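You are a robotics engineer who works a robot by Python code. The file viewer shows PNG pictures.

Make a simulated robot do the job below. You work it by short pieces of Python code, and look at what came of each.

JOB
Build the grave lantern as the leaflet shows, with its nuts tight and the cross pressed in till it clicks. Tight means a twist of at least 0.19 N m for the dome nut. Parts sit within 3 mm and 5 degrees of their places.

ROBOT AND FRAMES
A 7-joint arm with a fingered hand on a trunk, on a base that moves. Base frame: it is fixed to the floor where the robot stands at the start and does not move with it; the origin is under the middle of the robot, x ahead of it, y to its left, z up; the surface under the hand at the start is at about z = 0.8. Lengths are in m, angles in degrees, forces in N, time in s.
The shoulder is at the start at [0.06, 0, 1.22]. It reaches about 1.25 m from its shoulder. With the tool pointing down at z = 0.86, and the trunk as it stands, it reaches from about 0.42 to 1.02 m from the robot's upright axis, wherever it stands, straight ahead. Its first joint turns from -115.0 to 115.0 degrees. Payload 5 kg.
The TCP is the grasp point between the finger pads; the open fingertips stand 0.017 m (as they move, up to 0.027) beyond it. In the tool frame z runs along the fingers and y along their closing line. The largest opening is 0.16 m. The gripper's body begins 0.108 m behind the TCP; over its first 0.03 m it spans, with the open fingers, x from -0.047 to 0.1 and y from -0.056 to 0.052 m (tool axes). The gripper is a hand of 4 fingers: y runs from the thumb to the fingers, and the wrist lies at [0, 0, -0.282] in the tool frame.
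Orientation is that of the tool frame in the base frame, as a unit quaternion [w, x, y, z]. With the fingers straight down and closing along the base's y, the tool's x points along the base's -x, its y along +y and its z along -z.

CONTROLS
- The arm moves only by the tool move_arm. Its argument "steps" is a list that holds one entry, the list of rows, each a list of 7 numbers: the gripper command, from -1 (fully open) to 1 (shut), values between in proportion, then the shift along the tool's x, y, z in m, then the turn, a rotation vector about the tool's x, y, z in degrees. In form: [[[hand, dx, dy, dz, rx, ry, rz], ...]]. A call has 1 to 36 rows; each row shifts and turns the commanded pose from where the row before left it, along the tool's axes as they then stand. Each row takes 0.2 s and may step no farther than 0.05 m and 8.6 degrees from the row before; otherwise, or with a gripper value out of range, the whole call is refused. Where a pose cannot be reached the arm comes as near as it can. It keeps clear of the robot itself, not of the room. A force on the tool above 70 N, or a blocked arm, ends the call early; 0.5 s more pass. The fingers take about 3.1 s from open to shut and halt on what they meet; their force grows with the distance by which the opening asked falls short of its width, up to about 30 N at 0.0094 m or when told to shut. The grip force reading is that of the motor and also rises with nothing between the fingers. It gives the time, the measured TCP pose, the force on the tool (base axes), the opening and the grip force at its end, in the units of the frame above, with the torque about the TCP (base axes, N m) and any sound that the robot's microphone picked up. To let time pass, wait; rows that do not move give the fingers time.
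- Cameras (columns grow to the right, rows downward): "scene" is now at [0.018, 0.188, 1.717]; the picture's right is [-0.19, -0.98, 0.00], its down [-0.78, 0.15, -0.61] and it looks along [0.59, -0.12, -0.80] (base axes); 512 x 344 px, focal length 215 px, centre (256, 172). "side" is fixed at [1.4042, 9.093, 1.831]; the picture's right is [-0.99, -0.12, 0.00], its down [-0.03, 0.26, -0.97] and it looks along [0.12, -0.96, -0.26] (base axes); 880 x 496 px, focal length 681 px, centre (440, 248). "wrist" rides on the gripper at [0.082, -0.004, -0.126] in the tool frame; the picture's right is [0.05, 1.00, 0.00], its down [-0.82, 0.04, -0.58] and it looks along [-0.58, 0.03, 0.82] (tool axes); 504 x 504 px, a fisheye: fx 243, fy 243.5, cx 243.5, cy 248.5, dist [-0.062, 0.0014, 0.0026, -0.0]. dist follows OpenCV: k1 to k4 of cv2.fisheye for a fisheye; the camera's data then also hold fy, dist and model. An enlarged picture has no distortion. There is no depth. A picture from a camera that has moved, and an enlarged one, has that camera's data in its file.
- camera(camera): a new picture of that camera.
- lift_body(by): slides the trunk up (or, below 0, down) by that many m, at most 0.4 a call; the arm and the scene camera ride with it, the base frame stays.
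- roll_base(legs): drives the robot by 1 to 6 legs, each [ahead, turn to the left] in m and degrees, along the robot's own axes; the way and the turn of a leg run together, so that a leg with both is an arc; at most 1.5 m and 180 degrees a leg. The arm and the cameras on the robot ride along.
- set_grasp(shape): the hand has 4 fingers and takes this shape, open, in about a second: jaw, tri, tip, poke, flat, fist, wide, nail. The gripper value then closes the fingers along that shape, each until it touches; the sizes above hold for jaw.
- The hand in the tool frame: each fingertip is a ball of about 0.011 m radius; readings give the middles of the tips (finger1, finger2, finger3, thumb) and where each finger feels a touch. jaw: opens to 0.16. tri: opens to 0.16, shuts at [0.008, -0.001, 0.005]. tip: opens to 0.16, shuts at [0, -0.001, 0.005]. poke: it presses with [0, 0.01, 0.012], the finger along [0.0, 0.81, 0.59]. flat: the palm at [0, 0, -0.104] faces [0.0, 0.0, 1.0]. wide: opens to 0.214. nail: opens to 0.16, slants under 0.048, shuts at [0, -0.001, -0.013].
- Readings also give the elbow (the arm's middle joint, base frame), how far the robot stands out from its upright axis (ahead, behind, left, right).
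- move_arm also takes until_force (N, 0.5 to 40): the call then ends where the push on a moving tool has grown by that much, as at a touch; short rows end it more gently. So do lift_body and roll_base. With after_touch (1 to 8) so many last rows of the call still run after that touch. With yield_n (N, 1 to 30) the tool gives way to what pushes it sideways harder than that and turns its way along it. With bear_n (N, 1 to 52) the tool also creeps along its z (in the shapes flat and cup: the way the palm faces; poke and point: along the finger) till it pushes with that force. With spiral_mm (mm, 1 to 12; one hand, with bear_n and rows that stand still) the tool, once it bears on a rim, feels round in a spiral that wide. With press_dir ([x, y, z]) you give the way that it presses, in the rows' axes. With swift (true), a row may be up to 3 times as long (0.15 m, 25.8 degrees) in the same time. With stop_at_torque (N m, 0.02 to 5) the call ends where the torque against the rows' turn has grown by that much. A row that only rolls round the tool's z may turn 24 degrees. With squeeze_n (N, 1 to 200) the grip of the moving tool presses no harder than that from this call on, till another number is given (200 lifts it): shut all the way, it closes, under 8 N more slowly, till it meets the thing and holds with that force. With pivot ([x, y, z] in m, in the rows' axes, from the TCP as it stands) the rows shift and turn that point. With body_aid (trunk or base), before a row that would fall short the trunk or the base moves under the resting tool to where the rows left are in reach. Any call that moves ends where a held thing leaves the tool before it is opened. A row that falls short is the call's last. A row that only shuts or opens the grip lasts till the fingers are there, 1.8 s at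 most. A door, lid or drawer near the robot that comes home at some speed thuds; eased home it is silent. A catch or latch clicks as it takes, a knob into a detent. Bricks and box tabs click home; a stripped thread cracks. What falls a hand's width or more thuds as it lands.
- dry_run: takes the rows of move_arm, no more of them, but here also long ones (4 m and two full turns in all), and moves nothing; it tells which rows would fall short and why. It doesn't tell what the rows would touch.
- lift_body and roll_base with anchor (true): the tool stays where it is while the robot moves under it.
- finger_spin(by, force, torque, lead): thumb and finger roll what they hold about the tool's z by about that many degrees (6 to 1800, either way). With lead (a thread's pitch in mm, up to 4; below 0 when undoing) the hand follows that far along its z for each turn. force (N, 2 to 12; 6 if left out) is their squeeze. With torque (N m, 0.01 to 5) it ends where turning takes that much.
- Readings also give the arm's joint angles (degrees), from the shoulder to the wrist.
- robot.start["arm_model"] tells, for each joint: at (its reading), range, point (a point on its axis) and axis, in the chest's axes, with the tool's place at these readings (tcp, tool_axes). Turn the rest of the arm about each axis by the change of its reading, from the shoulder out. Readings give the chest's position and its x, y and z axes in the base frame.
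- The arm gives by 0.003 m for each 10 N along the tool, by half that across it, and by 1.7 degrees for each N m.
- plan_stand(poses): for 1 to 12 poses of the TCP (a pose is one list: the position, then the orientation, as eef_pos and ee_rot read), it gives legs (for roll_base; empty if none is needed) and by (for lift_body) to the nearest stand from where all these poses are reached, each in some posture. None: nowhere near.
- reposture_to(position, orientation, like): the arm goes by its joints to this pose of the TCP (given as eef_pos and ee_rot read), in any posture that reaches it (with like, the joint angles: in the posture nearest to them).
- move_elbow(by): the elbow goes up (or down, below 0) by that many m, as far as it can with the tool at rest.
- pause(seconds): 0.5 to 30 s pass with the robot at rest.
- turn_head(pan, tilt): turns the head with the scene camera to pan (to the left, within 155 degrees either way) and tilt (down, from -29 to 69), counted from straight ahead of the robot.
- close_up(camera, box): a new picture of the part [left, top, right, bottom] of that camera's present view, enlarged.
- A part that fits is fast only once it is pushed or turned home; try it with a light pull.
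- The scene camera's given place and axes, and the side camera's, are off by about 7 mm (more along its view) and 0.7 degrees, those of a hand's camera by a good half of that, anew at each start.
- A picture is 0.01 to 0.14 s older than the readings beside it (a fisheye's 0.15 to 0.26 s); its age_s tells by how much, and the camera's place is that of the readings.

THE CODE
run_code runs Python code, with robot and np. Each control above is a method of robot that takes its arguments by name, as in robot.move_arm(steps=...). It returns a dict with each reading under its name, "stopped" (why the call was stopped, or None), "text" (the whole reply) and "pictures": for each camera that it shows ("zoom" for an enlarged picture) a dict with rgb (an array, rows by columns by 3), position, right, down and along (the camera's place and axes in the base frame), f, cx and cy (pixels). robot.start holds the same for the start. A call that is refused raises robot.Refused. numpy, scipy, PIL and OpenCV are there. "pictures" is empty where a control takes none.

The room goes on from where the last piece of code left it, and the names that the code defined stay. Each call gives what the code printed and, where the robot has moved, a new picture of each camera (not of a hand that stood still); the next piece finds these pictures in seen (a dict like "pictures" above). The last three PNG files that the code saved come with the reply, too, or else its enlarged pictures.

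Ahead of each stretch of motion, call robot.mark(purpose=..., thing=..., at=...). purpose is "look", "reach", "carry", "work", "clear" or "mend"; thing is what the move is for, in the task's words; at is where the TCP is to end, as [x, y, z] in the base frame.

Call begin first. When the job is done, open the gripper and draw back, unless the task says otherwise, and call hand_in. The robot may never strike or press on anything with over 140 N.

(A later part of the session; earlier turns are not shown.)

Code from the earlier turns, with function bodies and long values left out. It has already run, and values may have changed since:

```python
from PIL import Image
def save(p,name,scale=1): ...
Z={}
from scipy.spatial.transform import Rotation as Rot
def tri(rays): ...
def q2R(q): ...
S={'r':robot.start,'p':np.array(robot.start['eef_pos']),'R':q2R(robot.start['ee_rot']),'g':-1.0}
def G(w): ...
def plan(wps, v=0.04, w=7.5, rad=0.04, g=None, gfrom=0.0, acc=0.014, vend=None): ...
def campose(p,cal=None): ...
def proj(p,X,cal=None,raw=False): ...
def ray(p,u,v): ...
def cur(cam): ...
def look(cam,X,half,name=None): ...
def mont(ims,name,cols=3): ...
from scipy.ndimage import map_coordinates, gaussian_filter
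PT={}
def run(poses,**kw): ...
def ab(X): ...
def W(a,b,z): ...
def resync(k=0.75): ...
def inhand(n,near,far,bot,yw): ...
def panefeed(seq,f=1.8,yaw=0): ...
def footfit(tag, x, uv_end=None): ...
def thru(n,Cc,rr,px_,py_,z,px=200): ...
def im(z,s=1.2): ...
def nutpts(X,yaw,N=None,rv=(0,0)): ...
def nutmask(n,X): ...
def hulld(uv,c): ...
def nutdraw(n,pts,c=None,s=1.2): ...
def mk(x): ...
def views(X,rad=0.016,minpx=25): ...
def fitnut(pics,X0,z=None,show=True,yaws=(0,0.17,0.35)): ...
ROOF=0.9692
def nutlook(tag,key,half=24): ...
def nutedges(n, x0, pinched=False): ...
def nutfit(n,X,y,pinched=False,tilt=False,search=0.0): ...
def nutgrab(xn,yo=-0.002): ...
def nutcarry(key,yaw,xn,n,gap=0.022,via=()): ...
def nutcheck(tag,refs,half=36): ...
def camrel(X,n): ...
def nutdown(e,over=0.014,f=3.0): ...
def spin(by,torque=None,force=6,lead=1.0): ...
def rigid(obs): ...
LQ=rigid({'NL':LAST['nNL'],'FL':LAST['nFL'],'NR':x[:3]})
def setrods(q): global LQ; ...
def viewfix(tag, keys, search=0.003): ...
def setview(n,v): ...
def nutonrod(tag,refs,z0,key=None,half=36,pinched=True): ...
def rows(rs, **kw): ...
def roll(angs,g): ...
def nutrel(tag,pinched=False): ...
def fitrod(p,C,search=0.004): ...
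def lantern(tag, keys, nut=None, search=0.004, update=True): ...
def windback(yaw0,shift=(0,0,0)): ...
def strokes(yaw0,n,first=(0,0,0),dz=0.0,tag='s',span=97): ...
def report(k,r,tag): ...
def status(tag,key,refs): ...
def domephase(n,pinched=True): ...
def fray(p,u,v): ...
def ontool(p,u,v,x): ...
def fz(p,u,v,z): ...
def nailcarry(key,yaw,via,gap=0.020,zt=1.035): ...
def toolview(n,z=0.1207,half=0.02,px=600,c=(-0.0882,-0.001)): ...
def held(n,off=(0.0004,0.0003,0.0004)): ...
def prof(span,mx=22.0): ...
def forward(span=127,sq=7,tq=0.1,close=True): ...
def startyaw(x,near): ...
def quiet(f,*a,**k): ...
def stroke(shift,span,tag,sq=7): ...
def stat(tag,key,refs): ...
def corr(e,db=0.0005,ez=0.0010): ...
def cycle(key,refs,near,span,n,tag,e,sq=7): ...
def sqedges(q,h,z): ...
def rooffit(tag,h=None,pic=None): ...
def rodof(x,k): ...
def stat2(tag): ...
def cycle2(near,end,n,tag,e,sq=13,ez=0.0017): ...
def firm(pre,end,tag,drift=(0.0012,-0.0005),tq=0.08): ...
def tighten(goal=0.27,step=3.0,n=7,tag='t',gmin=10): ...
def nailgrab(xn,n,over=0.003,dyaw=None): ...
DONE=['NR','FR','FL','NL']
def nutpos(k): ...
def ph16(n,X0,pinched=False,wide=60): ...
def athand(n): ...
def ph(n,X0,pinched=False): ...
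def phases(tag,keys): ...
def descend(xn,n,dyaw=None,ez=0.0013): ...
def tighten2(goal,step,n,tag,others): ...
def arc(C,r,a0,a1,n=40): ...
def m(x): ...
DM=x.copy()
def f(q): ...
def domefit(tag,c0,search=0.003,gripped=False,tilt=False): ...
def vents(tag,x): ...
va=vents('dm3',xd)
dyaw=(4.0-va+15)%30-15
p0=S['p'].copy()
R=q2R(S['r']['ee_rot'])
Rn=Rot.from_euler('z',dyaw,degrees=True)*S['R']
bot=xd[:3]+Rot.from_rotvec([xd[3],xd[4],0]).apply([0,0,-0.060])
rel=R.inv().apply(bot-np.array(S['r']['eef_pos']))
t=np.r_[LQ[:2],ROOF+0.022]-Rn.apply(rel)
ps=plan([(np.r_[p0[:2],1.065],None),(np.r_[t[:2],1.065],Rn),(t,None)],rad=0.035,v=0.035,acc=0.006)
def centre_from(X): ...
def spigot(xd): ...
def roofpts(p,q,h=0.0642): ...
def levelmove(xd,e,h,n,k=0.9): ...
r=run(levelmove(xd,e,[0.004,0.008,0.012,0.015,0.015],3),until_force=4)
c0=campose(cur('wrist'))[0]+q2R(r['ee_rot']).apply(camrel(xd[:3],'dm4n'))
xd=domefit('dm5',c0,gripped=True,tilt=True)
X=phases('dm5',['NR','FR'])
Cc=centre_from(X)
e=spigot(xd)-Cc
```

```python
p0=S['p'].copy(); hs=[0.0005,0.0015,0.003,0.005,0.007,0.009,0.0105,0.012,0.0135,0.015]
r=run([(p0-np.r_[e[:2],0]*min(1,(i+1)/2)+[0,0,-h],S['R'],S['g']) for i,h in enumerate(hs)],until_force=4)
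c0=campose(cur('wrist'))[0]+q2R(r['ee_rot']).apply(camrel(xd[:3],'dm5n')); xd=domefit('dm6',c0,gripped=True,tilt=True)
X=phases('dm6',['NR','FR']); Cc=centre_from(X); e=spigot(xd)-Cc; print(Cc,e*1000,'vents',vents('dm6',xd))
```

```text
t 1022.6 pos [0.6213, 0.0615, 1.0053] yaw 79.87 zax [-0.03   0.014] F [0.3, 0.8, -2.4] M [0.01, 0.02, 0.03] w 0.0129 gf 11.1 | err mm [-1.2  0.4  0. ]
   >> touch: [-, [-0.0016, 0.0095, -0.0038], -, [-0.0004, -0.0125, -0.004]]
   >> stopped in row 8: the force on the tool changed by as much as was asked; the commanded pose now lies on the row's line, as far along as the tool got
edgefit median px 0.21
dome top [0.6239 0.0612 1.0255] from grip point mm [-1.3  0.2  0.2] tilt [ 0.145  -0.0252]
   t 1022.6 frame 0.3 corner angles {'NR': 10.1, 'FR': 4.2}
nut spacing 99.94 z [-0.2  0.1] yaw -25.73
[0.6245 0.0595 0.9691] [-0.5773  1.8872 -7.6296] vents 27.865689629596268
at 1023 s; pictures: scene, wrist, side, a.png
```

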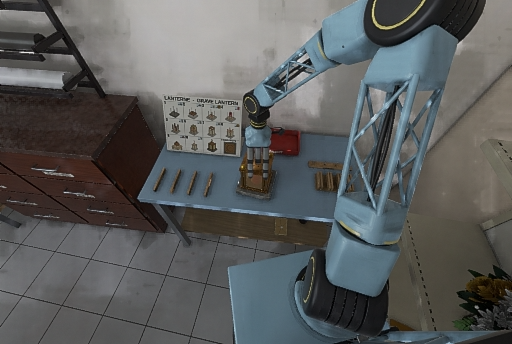

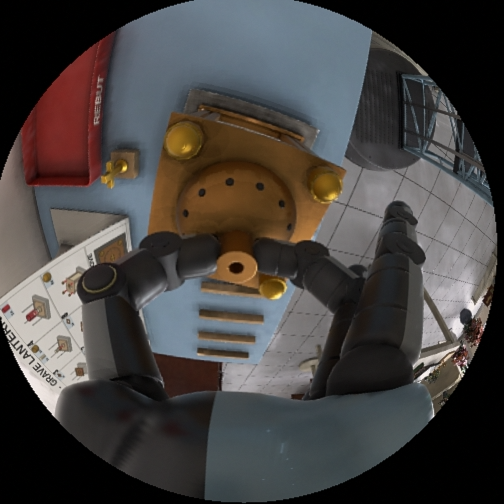

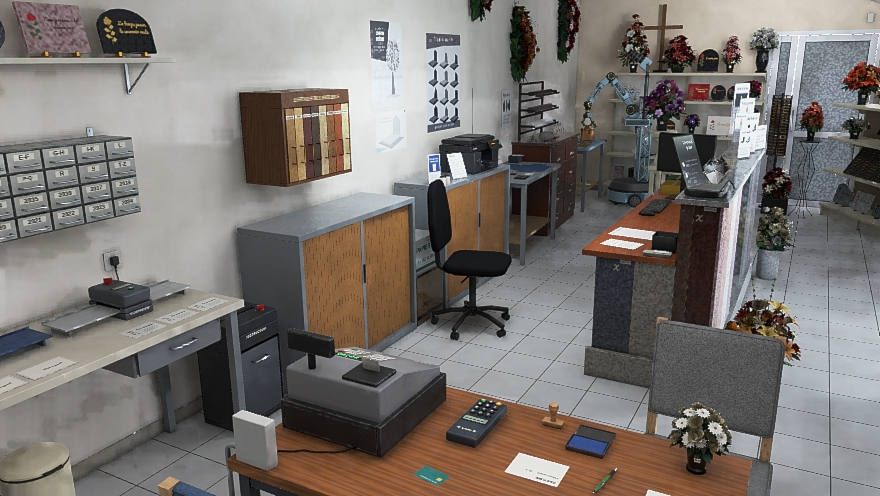

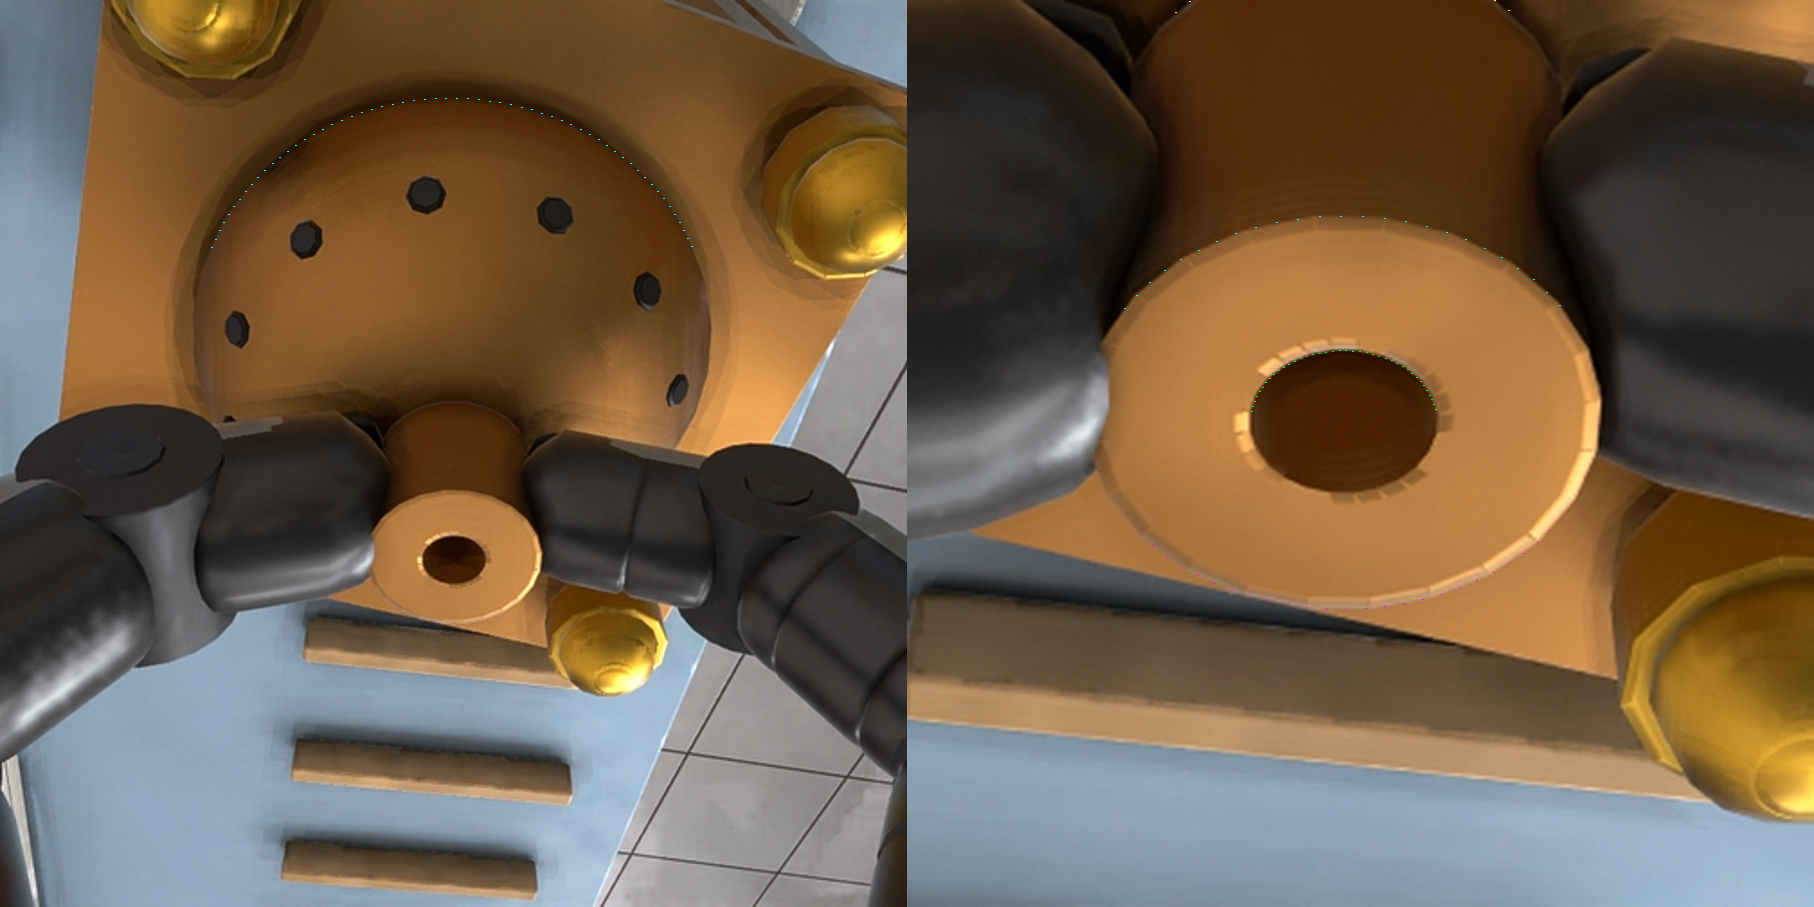

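```python
import inspect
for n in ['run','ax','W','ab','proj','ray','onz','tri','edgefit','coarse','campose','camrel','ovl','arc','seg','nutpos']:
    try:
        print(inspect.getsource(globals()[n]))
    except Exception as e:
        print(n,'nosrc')
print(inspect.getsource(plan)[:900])
print(xd, [k for k in Z.keys()][:60])
save(cur('scene'),'s.png',3)
z=look('scene',W(0.173,0.002,0.85),16,'cr_s'); save(z,'b.png',1.5)
save(cur('wrist'),'w.png',2)
```

```text
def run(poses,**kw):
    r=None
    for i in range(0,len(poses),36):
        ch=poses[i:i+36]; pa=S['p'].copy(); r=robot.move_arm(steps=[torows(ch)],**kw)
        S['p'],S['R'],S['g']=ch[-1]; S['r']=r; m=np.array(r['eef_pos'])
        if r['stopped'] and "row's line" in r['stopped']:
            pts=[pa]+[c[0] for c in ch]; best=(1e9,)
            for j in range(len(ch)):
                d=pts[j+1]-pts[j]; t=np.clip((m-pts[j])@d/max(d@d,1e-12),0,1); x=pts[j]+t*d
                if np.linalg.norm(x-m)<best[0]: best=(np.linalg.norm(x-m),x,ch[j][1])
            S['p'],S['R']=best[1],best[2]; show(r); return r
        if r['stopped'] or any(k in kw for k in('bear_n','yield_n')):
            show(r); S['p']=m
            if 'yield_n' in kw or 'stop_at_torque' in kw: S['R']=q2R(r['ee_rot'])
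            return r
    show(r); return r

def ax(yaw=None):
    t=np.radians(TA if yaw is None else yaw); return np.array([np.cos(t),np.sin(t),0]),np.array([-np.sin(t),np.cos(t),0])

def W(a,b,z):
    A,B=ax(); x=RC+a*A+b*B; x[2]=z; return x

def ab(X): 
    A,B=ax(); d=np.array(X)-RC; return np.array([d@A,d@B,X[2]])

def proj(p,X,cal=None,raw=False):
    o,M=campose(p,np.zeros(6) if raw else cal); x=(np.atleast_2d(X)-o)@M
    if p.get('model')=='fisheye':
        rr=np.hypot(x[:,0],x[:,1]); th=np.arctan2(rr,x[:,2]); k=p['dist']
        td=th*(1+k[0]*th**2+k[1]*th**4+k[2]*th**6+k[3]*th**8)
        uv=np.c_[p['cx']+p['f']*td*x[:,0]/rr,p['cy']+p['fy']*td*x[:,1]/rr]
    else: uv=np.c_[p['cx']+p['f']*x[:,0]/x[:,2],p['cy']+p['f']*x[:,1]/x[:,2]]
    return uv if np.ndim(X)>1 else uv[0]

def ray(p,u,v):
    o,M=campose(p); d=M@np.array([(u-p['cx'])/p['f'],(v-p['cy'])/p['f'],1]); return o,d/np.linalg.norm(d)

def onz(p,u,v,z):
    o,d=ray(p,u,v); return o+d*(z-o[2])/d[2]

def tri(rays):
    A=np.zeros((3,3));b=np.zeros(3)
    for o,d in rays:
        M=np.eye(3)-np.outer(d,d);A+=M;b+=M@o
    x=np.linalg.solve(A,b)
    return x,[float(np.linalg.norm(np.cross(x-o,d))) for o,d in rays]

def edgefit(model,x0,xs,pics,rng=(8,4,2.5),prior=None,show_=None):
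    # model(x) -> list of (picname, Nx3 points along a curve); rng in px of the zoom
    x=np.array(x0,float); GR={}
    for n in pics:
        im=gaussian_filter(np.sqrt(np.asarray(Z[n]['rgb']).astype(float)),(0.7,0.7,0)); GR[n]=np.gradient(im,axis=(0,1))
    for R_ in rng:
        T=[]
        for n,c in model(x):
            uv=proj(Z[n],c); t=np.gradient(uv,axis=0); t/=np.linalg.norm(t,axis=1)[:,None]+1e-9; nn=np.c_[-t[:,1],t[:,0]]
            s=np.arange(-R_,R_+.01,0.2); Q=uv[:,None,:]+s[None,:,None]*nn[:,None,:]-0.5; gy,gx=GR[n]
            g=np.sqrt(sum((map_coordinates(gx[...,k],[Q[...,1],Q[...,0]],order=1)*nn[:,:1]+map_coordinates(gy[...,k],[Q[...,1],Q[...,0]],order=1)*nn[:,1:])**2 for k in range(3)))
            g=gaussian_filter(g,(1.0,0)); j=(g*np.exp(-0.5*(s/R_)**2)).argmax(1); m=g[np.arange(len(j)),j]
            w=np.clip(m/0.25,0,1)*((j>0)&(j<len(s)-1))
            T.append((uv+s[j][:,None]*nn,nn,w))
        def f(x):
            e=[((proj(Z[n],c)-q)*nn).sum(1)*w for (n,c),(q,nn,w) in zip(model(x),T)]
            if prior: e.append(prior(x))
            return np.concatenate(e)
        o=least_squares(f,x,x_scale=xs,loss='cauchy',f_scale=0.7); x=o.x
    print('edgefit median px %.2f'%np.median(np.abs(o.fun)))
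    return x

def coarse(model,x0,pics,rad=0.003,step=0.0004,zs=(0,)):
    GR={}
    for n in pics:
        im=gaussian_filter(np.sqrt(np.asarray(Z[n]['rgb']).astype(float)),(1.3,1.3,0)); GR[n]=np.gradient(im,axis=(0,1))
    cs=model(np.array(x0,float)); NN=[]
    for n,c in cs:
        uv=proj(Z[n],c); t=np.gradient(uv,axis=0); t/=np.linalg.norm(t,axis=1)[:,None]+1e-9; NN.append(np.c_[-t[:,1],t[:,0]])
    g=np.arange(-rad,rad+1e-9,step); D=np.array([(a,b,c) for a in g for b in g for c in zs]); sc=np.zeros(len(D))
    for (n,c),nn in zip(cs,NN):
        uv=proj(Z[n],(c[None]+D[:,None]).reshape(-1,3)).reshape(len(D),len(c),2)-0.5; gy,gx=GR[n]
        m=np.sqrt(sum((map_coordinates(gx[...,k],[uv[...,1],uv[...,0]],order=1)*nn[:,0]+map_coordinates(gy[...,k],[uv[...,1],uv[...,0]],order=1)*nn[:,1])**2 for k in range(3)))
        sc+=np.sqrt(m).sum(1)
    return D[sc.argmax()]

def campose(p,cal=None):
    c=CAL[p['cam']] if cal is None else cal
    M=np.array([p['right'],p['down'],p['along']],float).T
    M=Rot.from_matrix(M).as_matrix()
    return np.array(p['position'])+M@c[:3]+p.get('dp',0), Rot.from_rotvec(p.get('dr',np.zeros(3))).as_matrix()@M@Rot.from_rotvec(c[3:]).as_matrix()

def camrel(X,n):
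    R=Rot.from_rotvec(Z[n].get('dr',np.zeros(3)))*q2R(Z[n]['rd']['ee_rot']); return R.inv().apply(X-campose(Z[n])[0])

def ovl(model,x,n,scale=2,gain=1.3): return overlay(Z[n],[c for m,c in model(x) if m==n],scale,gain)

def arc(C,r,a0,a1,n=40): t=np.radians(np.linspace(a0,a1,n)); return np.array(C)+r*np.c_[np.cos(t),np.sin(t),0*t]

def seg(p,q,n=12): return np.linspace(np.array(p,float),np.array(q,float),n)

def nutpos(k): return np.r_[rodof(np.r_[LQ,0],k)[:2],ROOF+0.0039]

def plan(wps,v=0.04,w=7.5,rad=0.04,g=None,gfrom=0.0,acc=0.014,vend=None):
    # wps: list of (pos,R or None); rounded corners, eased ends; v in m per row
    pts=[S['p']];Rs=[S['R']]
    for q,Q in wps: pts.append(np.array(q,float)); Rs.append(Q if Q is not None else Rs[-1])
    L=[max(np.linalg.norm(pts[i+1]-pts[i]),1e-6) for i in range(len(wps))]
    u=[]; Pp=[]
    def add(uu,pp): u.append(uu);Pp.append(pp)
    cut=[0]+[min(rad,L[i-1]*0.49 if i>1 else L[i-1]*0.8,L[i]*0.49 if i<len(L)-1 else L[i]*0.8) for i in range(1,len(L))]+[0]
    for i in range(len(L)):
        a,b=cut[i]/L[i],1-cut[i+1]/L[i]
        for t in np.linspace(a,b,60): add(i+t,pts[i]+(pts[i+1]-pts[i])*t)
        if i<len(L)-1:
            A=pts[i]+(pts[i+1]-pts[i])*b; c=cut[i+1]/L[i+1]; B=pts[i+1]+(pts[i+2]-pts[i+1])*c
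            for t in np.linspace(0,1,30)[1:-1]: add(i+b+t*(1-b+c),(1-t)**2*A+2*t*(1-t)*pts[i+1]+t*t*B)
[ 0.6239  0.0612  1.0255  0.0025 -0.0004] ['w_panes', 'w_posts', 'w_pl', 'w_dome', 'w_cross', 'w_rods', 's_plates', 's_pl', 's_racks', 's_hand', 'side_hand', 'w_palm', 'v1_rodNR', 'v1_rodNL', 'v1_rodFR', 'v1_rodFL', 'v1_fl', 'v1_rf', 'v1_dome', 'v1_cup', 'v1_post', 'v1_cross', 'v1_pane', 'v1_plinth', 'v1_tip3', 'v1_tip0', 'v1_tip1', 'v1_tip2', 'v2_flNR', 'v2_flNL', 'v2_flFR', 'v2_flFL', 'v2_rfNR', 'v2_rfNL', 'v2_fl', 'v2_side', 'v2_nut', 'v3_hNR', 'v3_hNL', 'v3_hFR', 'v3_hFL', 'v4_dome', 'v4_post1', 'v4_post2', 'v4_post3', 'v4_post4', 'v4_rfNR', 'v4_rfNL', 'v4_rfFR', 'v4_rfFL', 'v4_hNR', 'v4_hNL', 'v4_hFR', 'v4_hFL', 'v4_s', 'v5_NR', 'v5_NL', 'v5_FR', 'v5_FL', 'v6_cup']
at 1023 s; pictures: s.png, b.png, w.png
```

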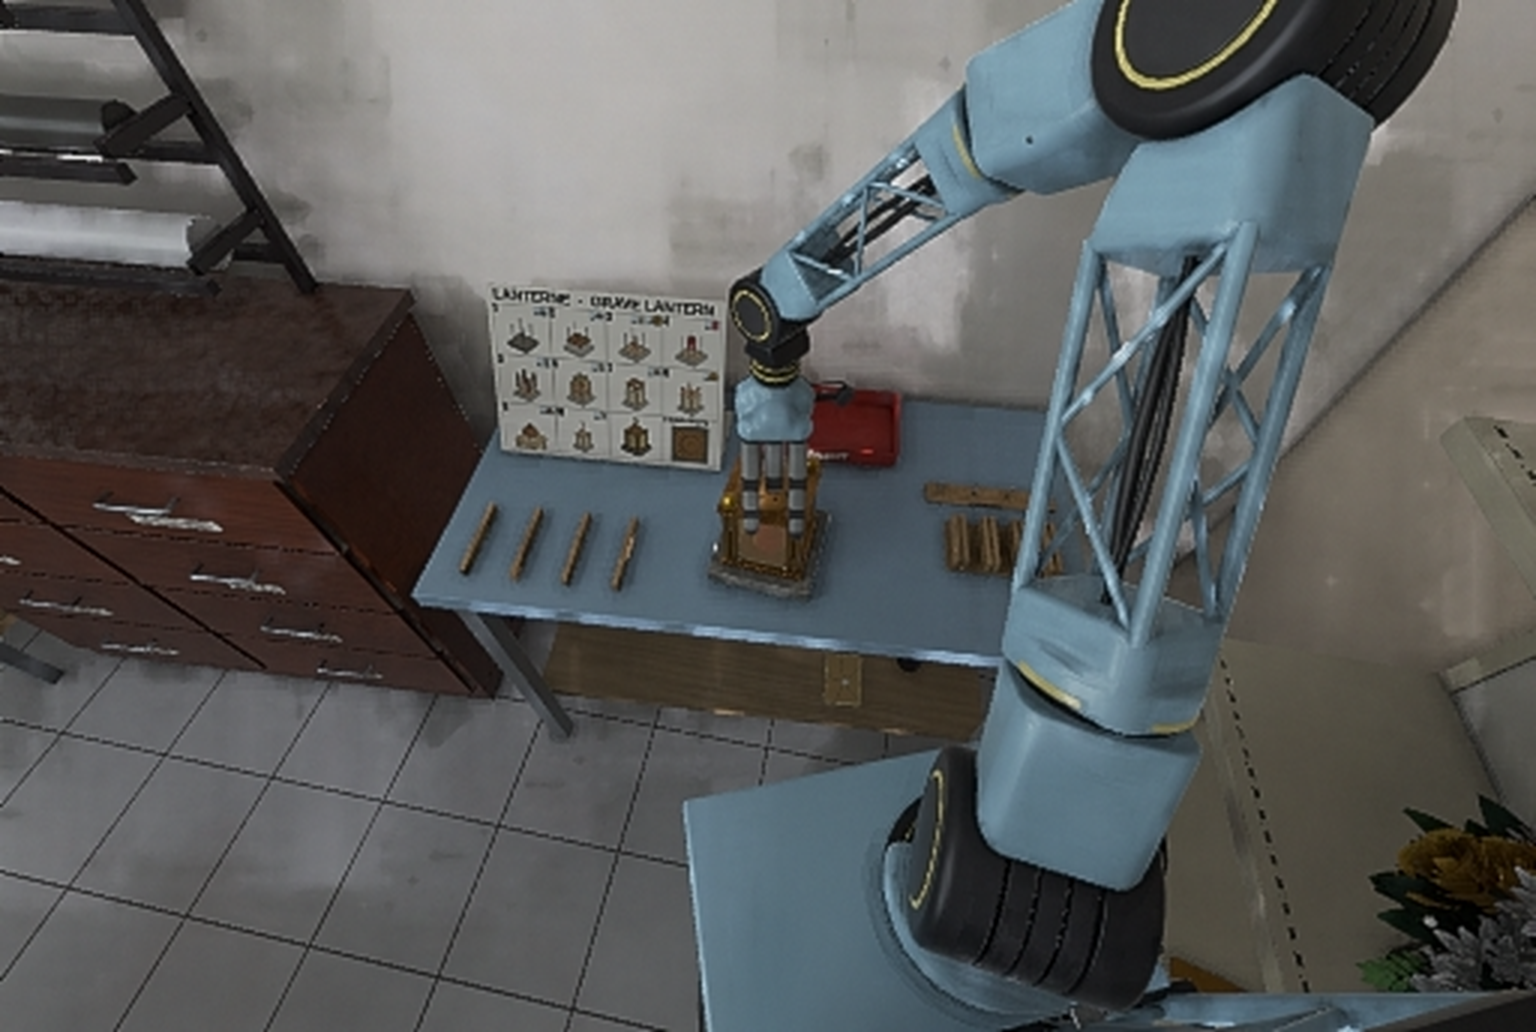

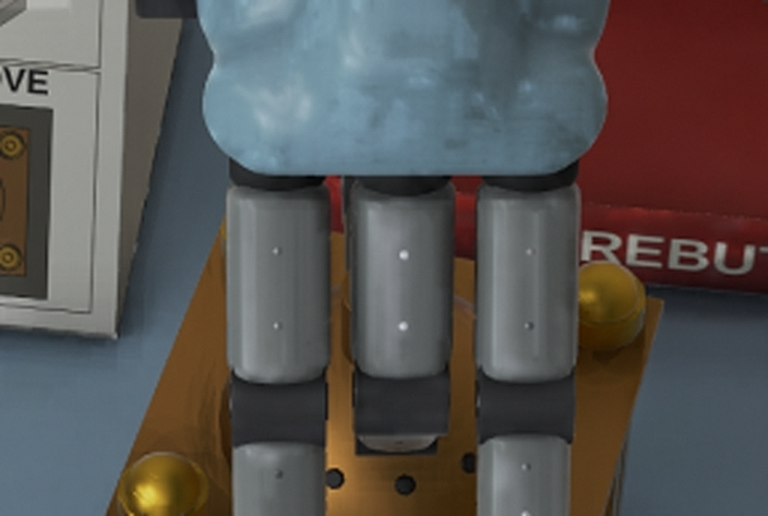

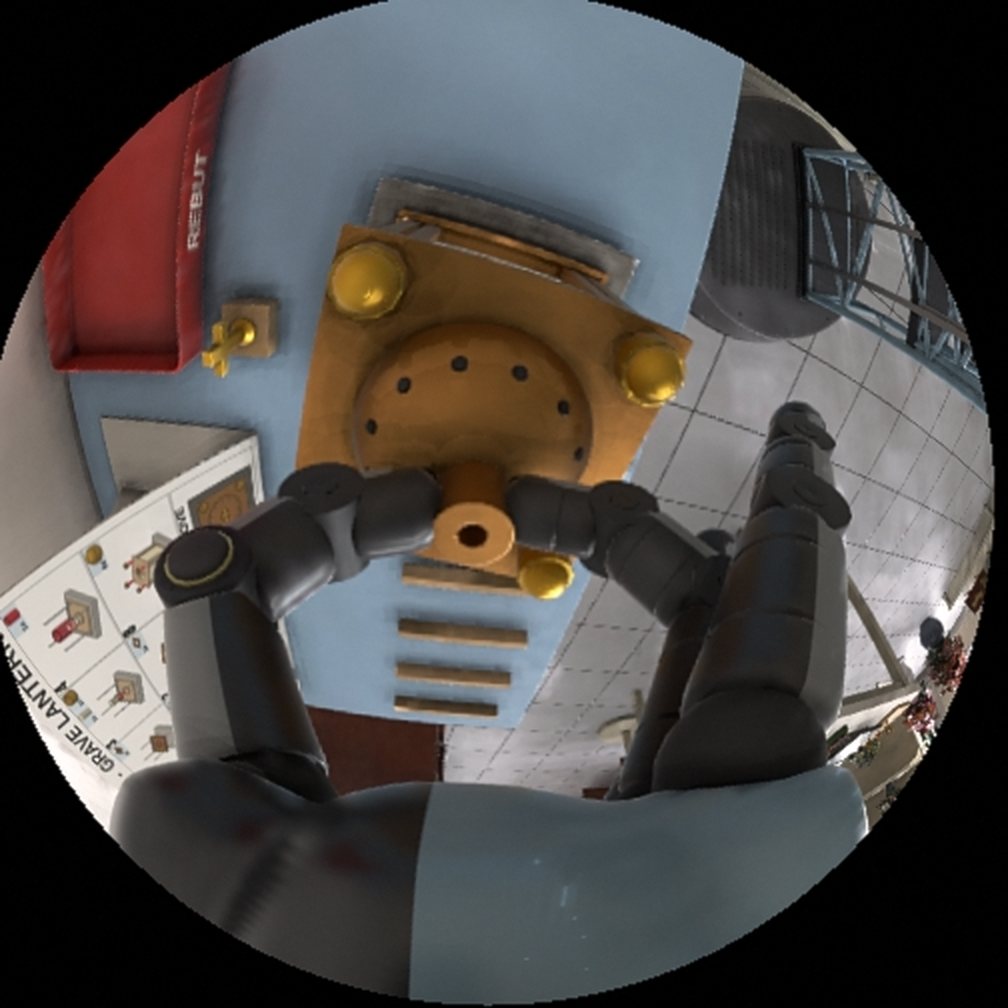

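```python
a=robot.close_up(camera='scene',box=[164,130,206,158])['pictures']['zoom']
b=robot.close_up(camera='scene',box=[202,131,244,159])['pictures']['zoom']
mont([Image.fromarray(np.asarray(q['rgb']).astype(np.uint8)).resize((900,605),Image.LANCZOS) for q in (a,b)],'a.png',2)
z=look('wrist',np.array([0.788,0.029,0.845]),24,'cr_w0'); save(z,'b.png',2)
ks=[k for k in Z if 'cross' in k or k.startswith('cr')]; print(ks)
mont([Image.fromarray(np.asarray(Z[k]['rgb']).astype(np.uint8)) for k in ks],'c.png',3)
```

```text
['w_cross', 'v1_cross', 'cross_s', 'cr_s', 'cr_w0']
at 1023 s; pictures: a.png, b.png, c.png
```

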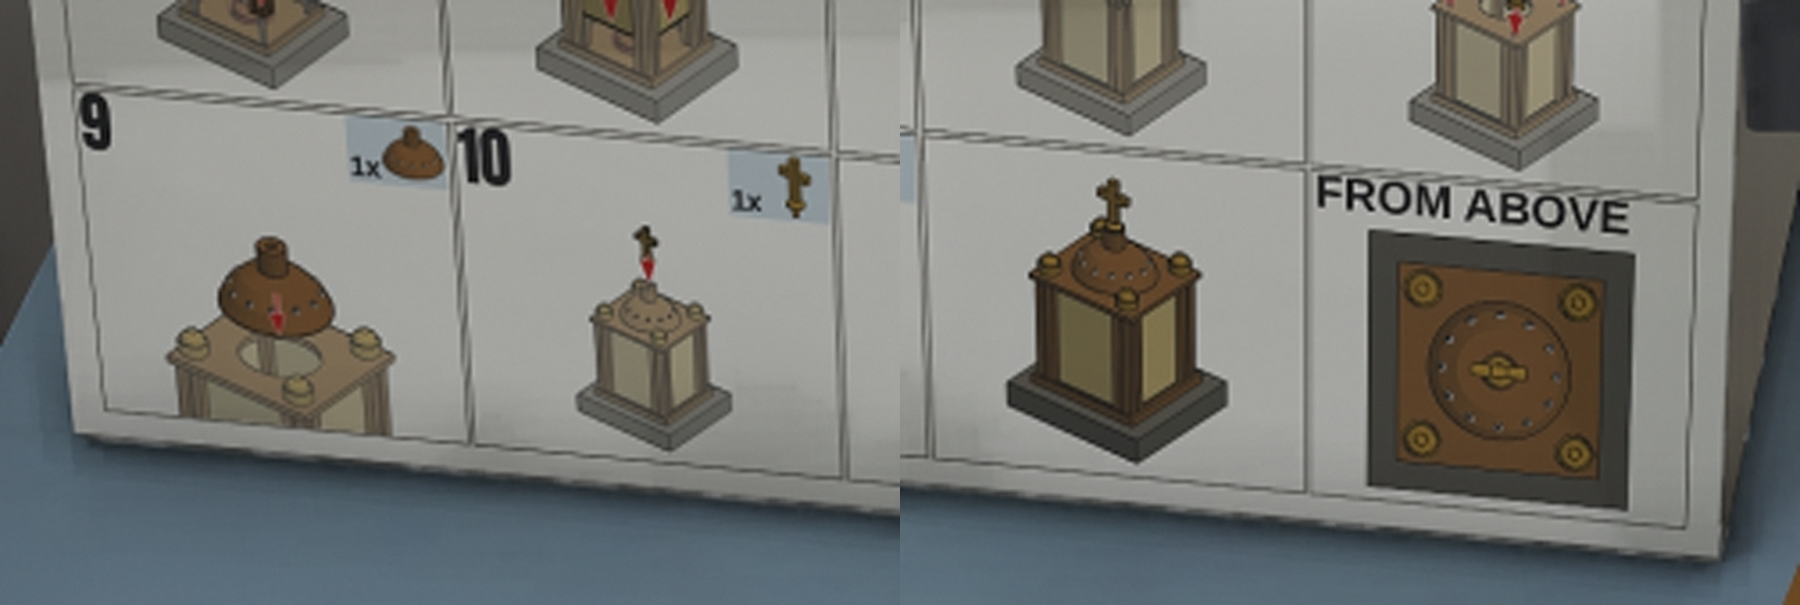

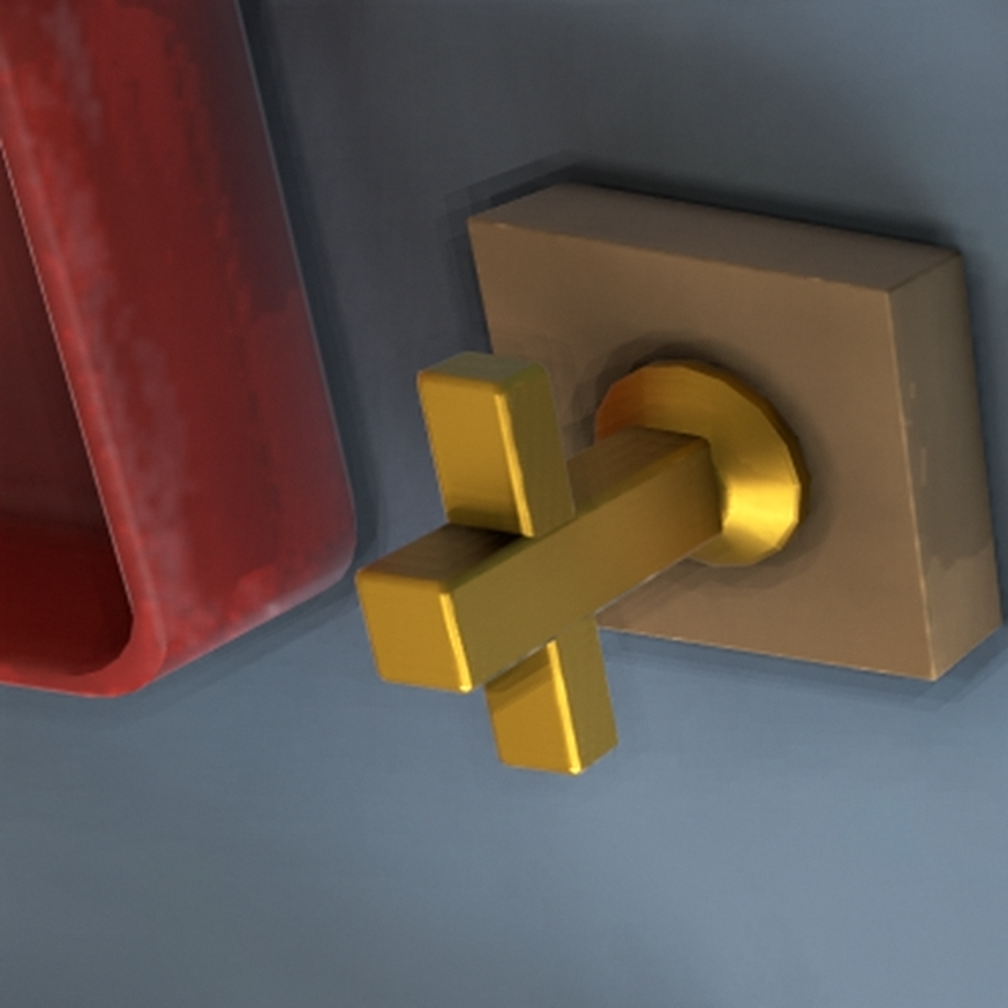

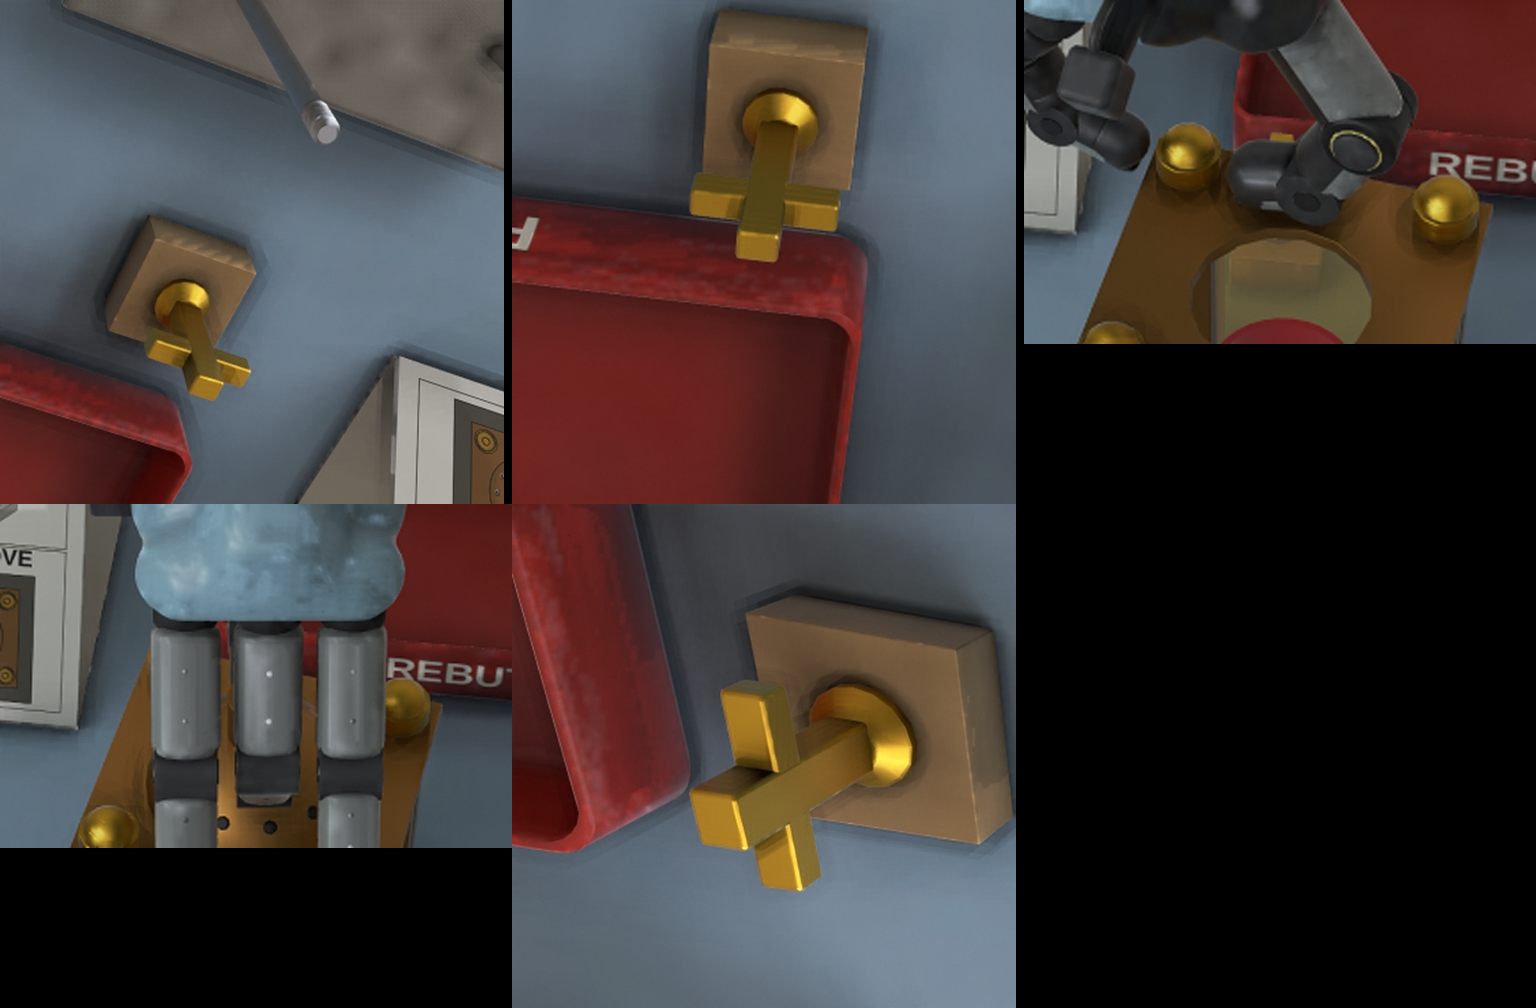

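```python
robot.mark(purpose='carry',thing='dome',at=[0.6220,0.0600,1.0053])
c=xd[:3].copy(); p0=S['p'].copy(); R0_=S['R']; ps=[]
for f in (0.25,0.55,0.85,1,1):
    Q=Rot.from_euler('z',6.6*f,degrees=True)
    ps.append((c+Q.apply(p0-c)+np.array([0.0004,-0.0012,0.0002])*f,Q*R0_,S['g']))
r=run(ps)
xd=domefit('dm9',xd[:3],gripped=True,tilt=True); print('vents',vents('dm9',xd))
X=phases('ph_d9',['NR','FR']); print(centre_from(X))
```

```text
t 1023.7 pos [0.6208, 0.0591, 1.0066] yaw 86.76 zax [-0.0295  0.0079] F [0.3, -0.7, -2.9] M [-0.01, 0.04, 0.02] w 0.013 gf 9.2 | err mm [-2.1 -0.7  1.1]
   >> touch: [-, [-0.0022, 0.0101, -0.0021], -, [-0.0011, -0.0116, -0.0019]]
edgefit median px 0.20
dome top [0.6241 0.0607 1.0255] from grip point mm [-1.4 -0.2  0.8] tilt [0.1891 0.152 ]
vents 4.3269091446656285
   t 1023.7 frame 0.8 corner angles {'NR': 10.2, 'FR': 4.5}
nut spacing 100.18 z [-0.7 -0.3] yaw -25.24
[0.6248 0.0606 0.9687]
at 1024 s; pictures: scene, wrist, side, a.png
```

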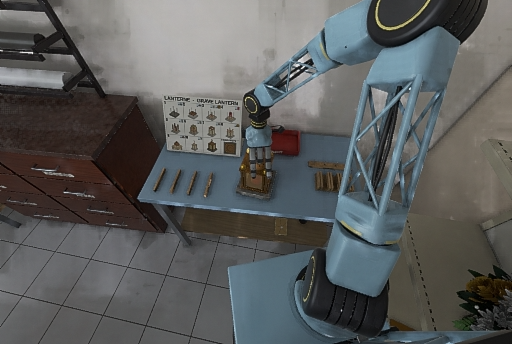

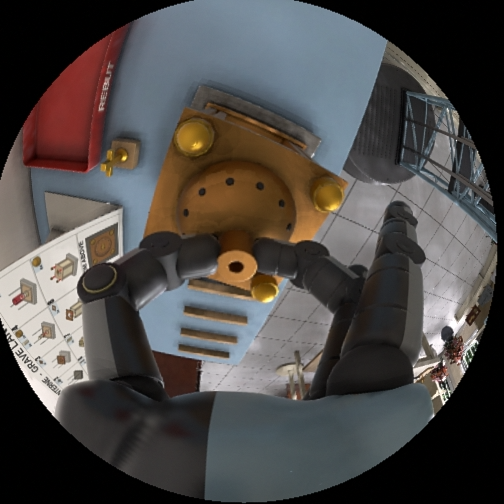

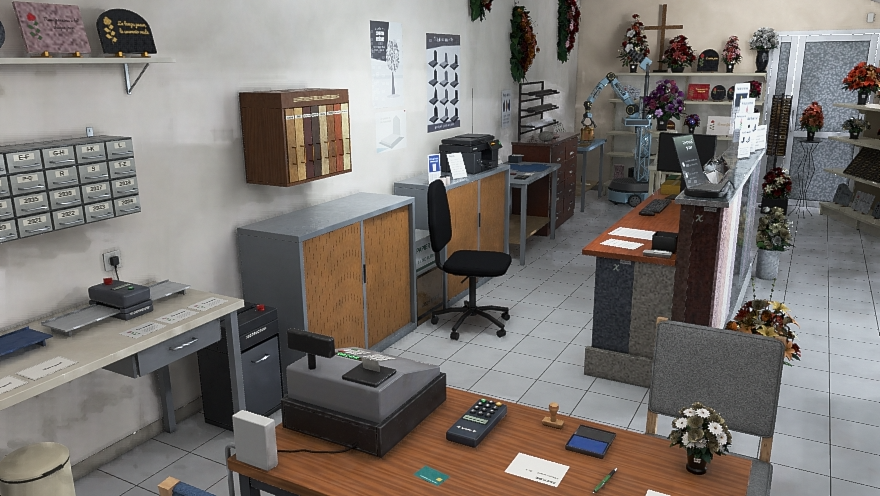

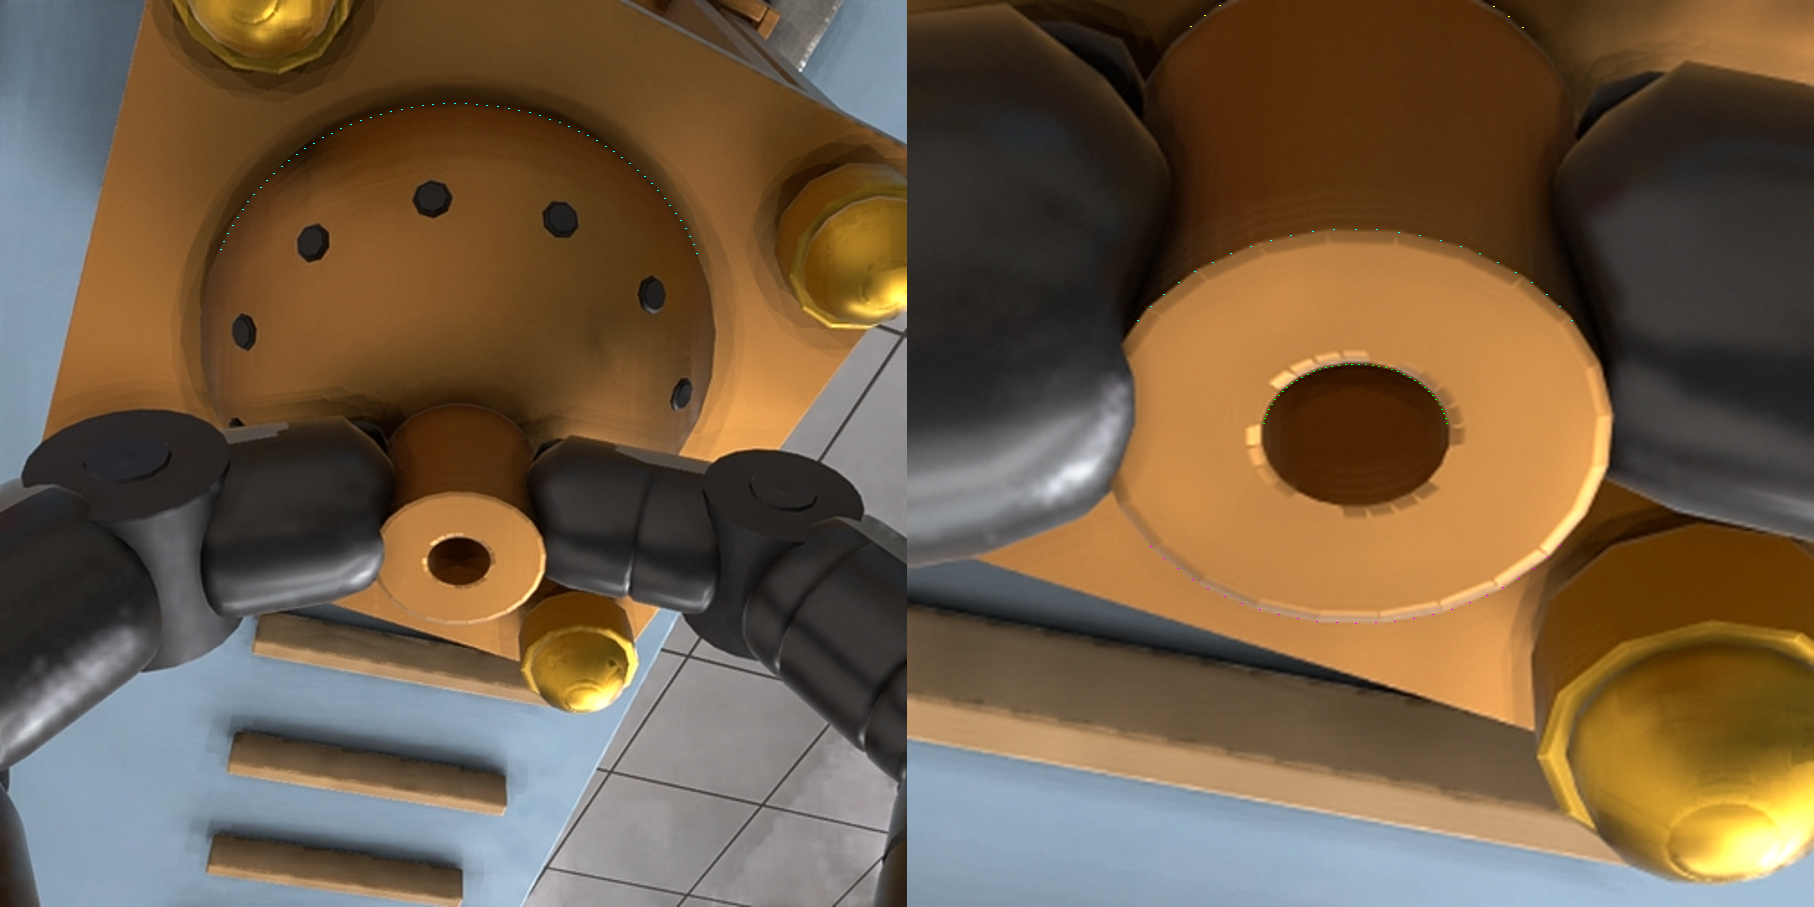

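```python
z=look('wrist',np.array([0.788,0.029,0.845]),24,'cr_w1')
def T3(pts):
    return tri([ray(Z[n],u,v) for n,(u,v) in pts.items()])
for nm,pts in dict(top={'cr_w0':(207.5,316),'v1_cross':(246,245),'w_cross':(205,386)},
                   armR={'cr_w0':(231,191),'v1_cross':(181,202),'w_cross':(150,349)},
                   collar={'cr_w0':(350,232),'v1_cross':(268,123),'w_cross':(182,304)}).items():
    x,e=T3(pts); print(nm,np.round(x,4),np.round(ab(x),4),np.round(np.array(e)*1000,1))
mont([Image.fromarray(np.asarray(Z[k]['rgb']).astype(np.uint8)).resize((940,940),Image.LANCZOS) for k in ['v1_cross','cr_w1']],'a.png',2)
print({k:np.round(campose(Z[k])[0],3) for k in ['w_cross','v1_cross','cr_w0','cr_w1']})
```

```text
top [0.7854 0.0274 0.8751] [0.1709 0.0001 0.8751] [0.9 0.4 0.5]
armR [0.7807 0.0106 0.8599] [ 0.1714 -0.0174  0.8599] [0.6 0.4 0.2]
collar [0.7849 0.0273 0.8206] [ 0.1705 -0.0002  0.8206] [1.1 0.5 0.6]
{'w_cross': array([ 0.548, -0.07 ,  1.255]), 'v1_cross': array([0.564, 0.119, 1.201]), 'cr_w0': array([ 0.611, -0.028,  1.131]), 'cr_w1': array([ 0.621, -0.03 ,  1.131])}
at 1024 s; pictures: a.png
```

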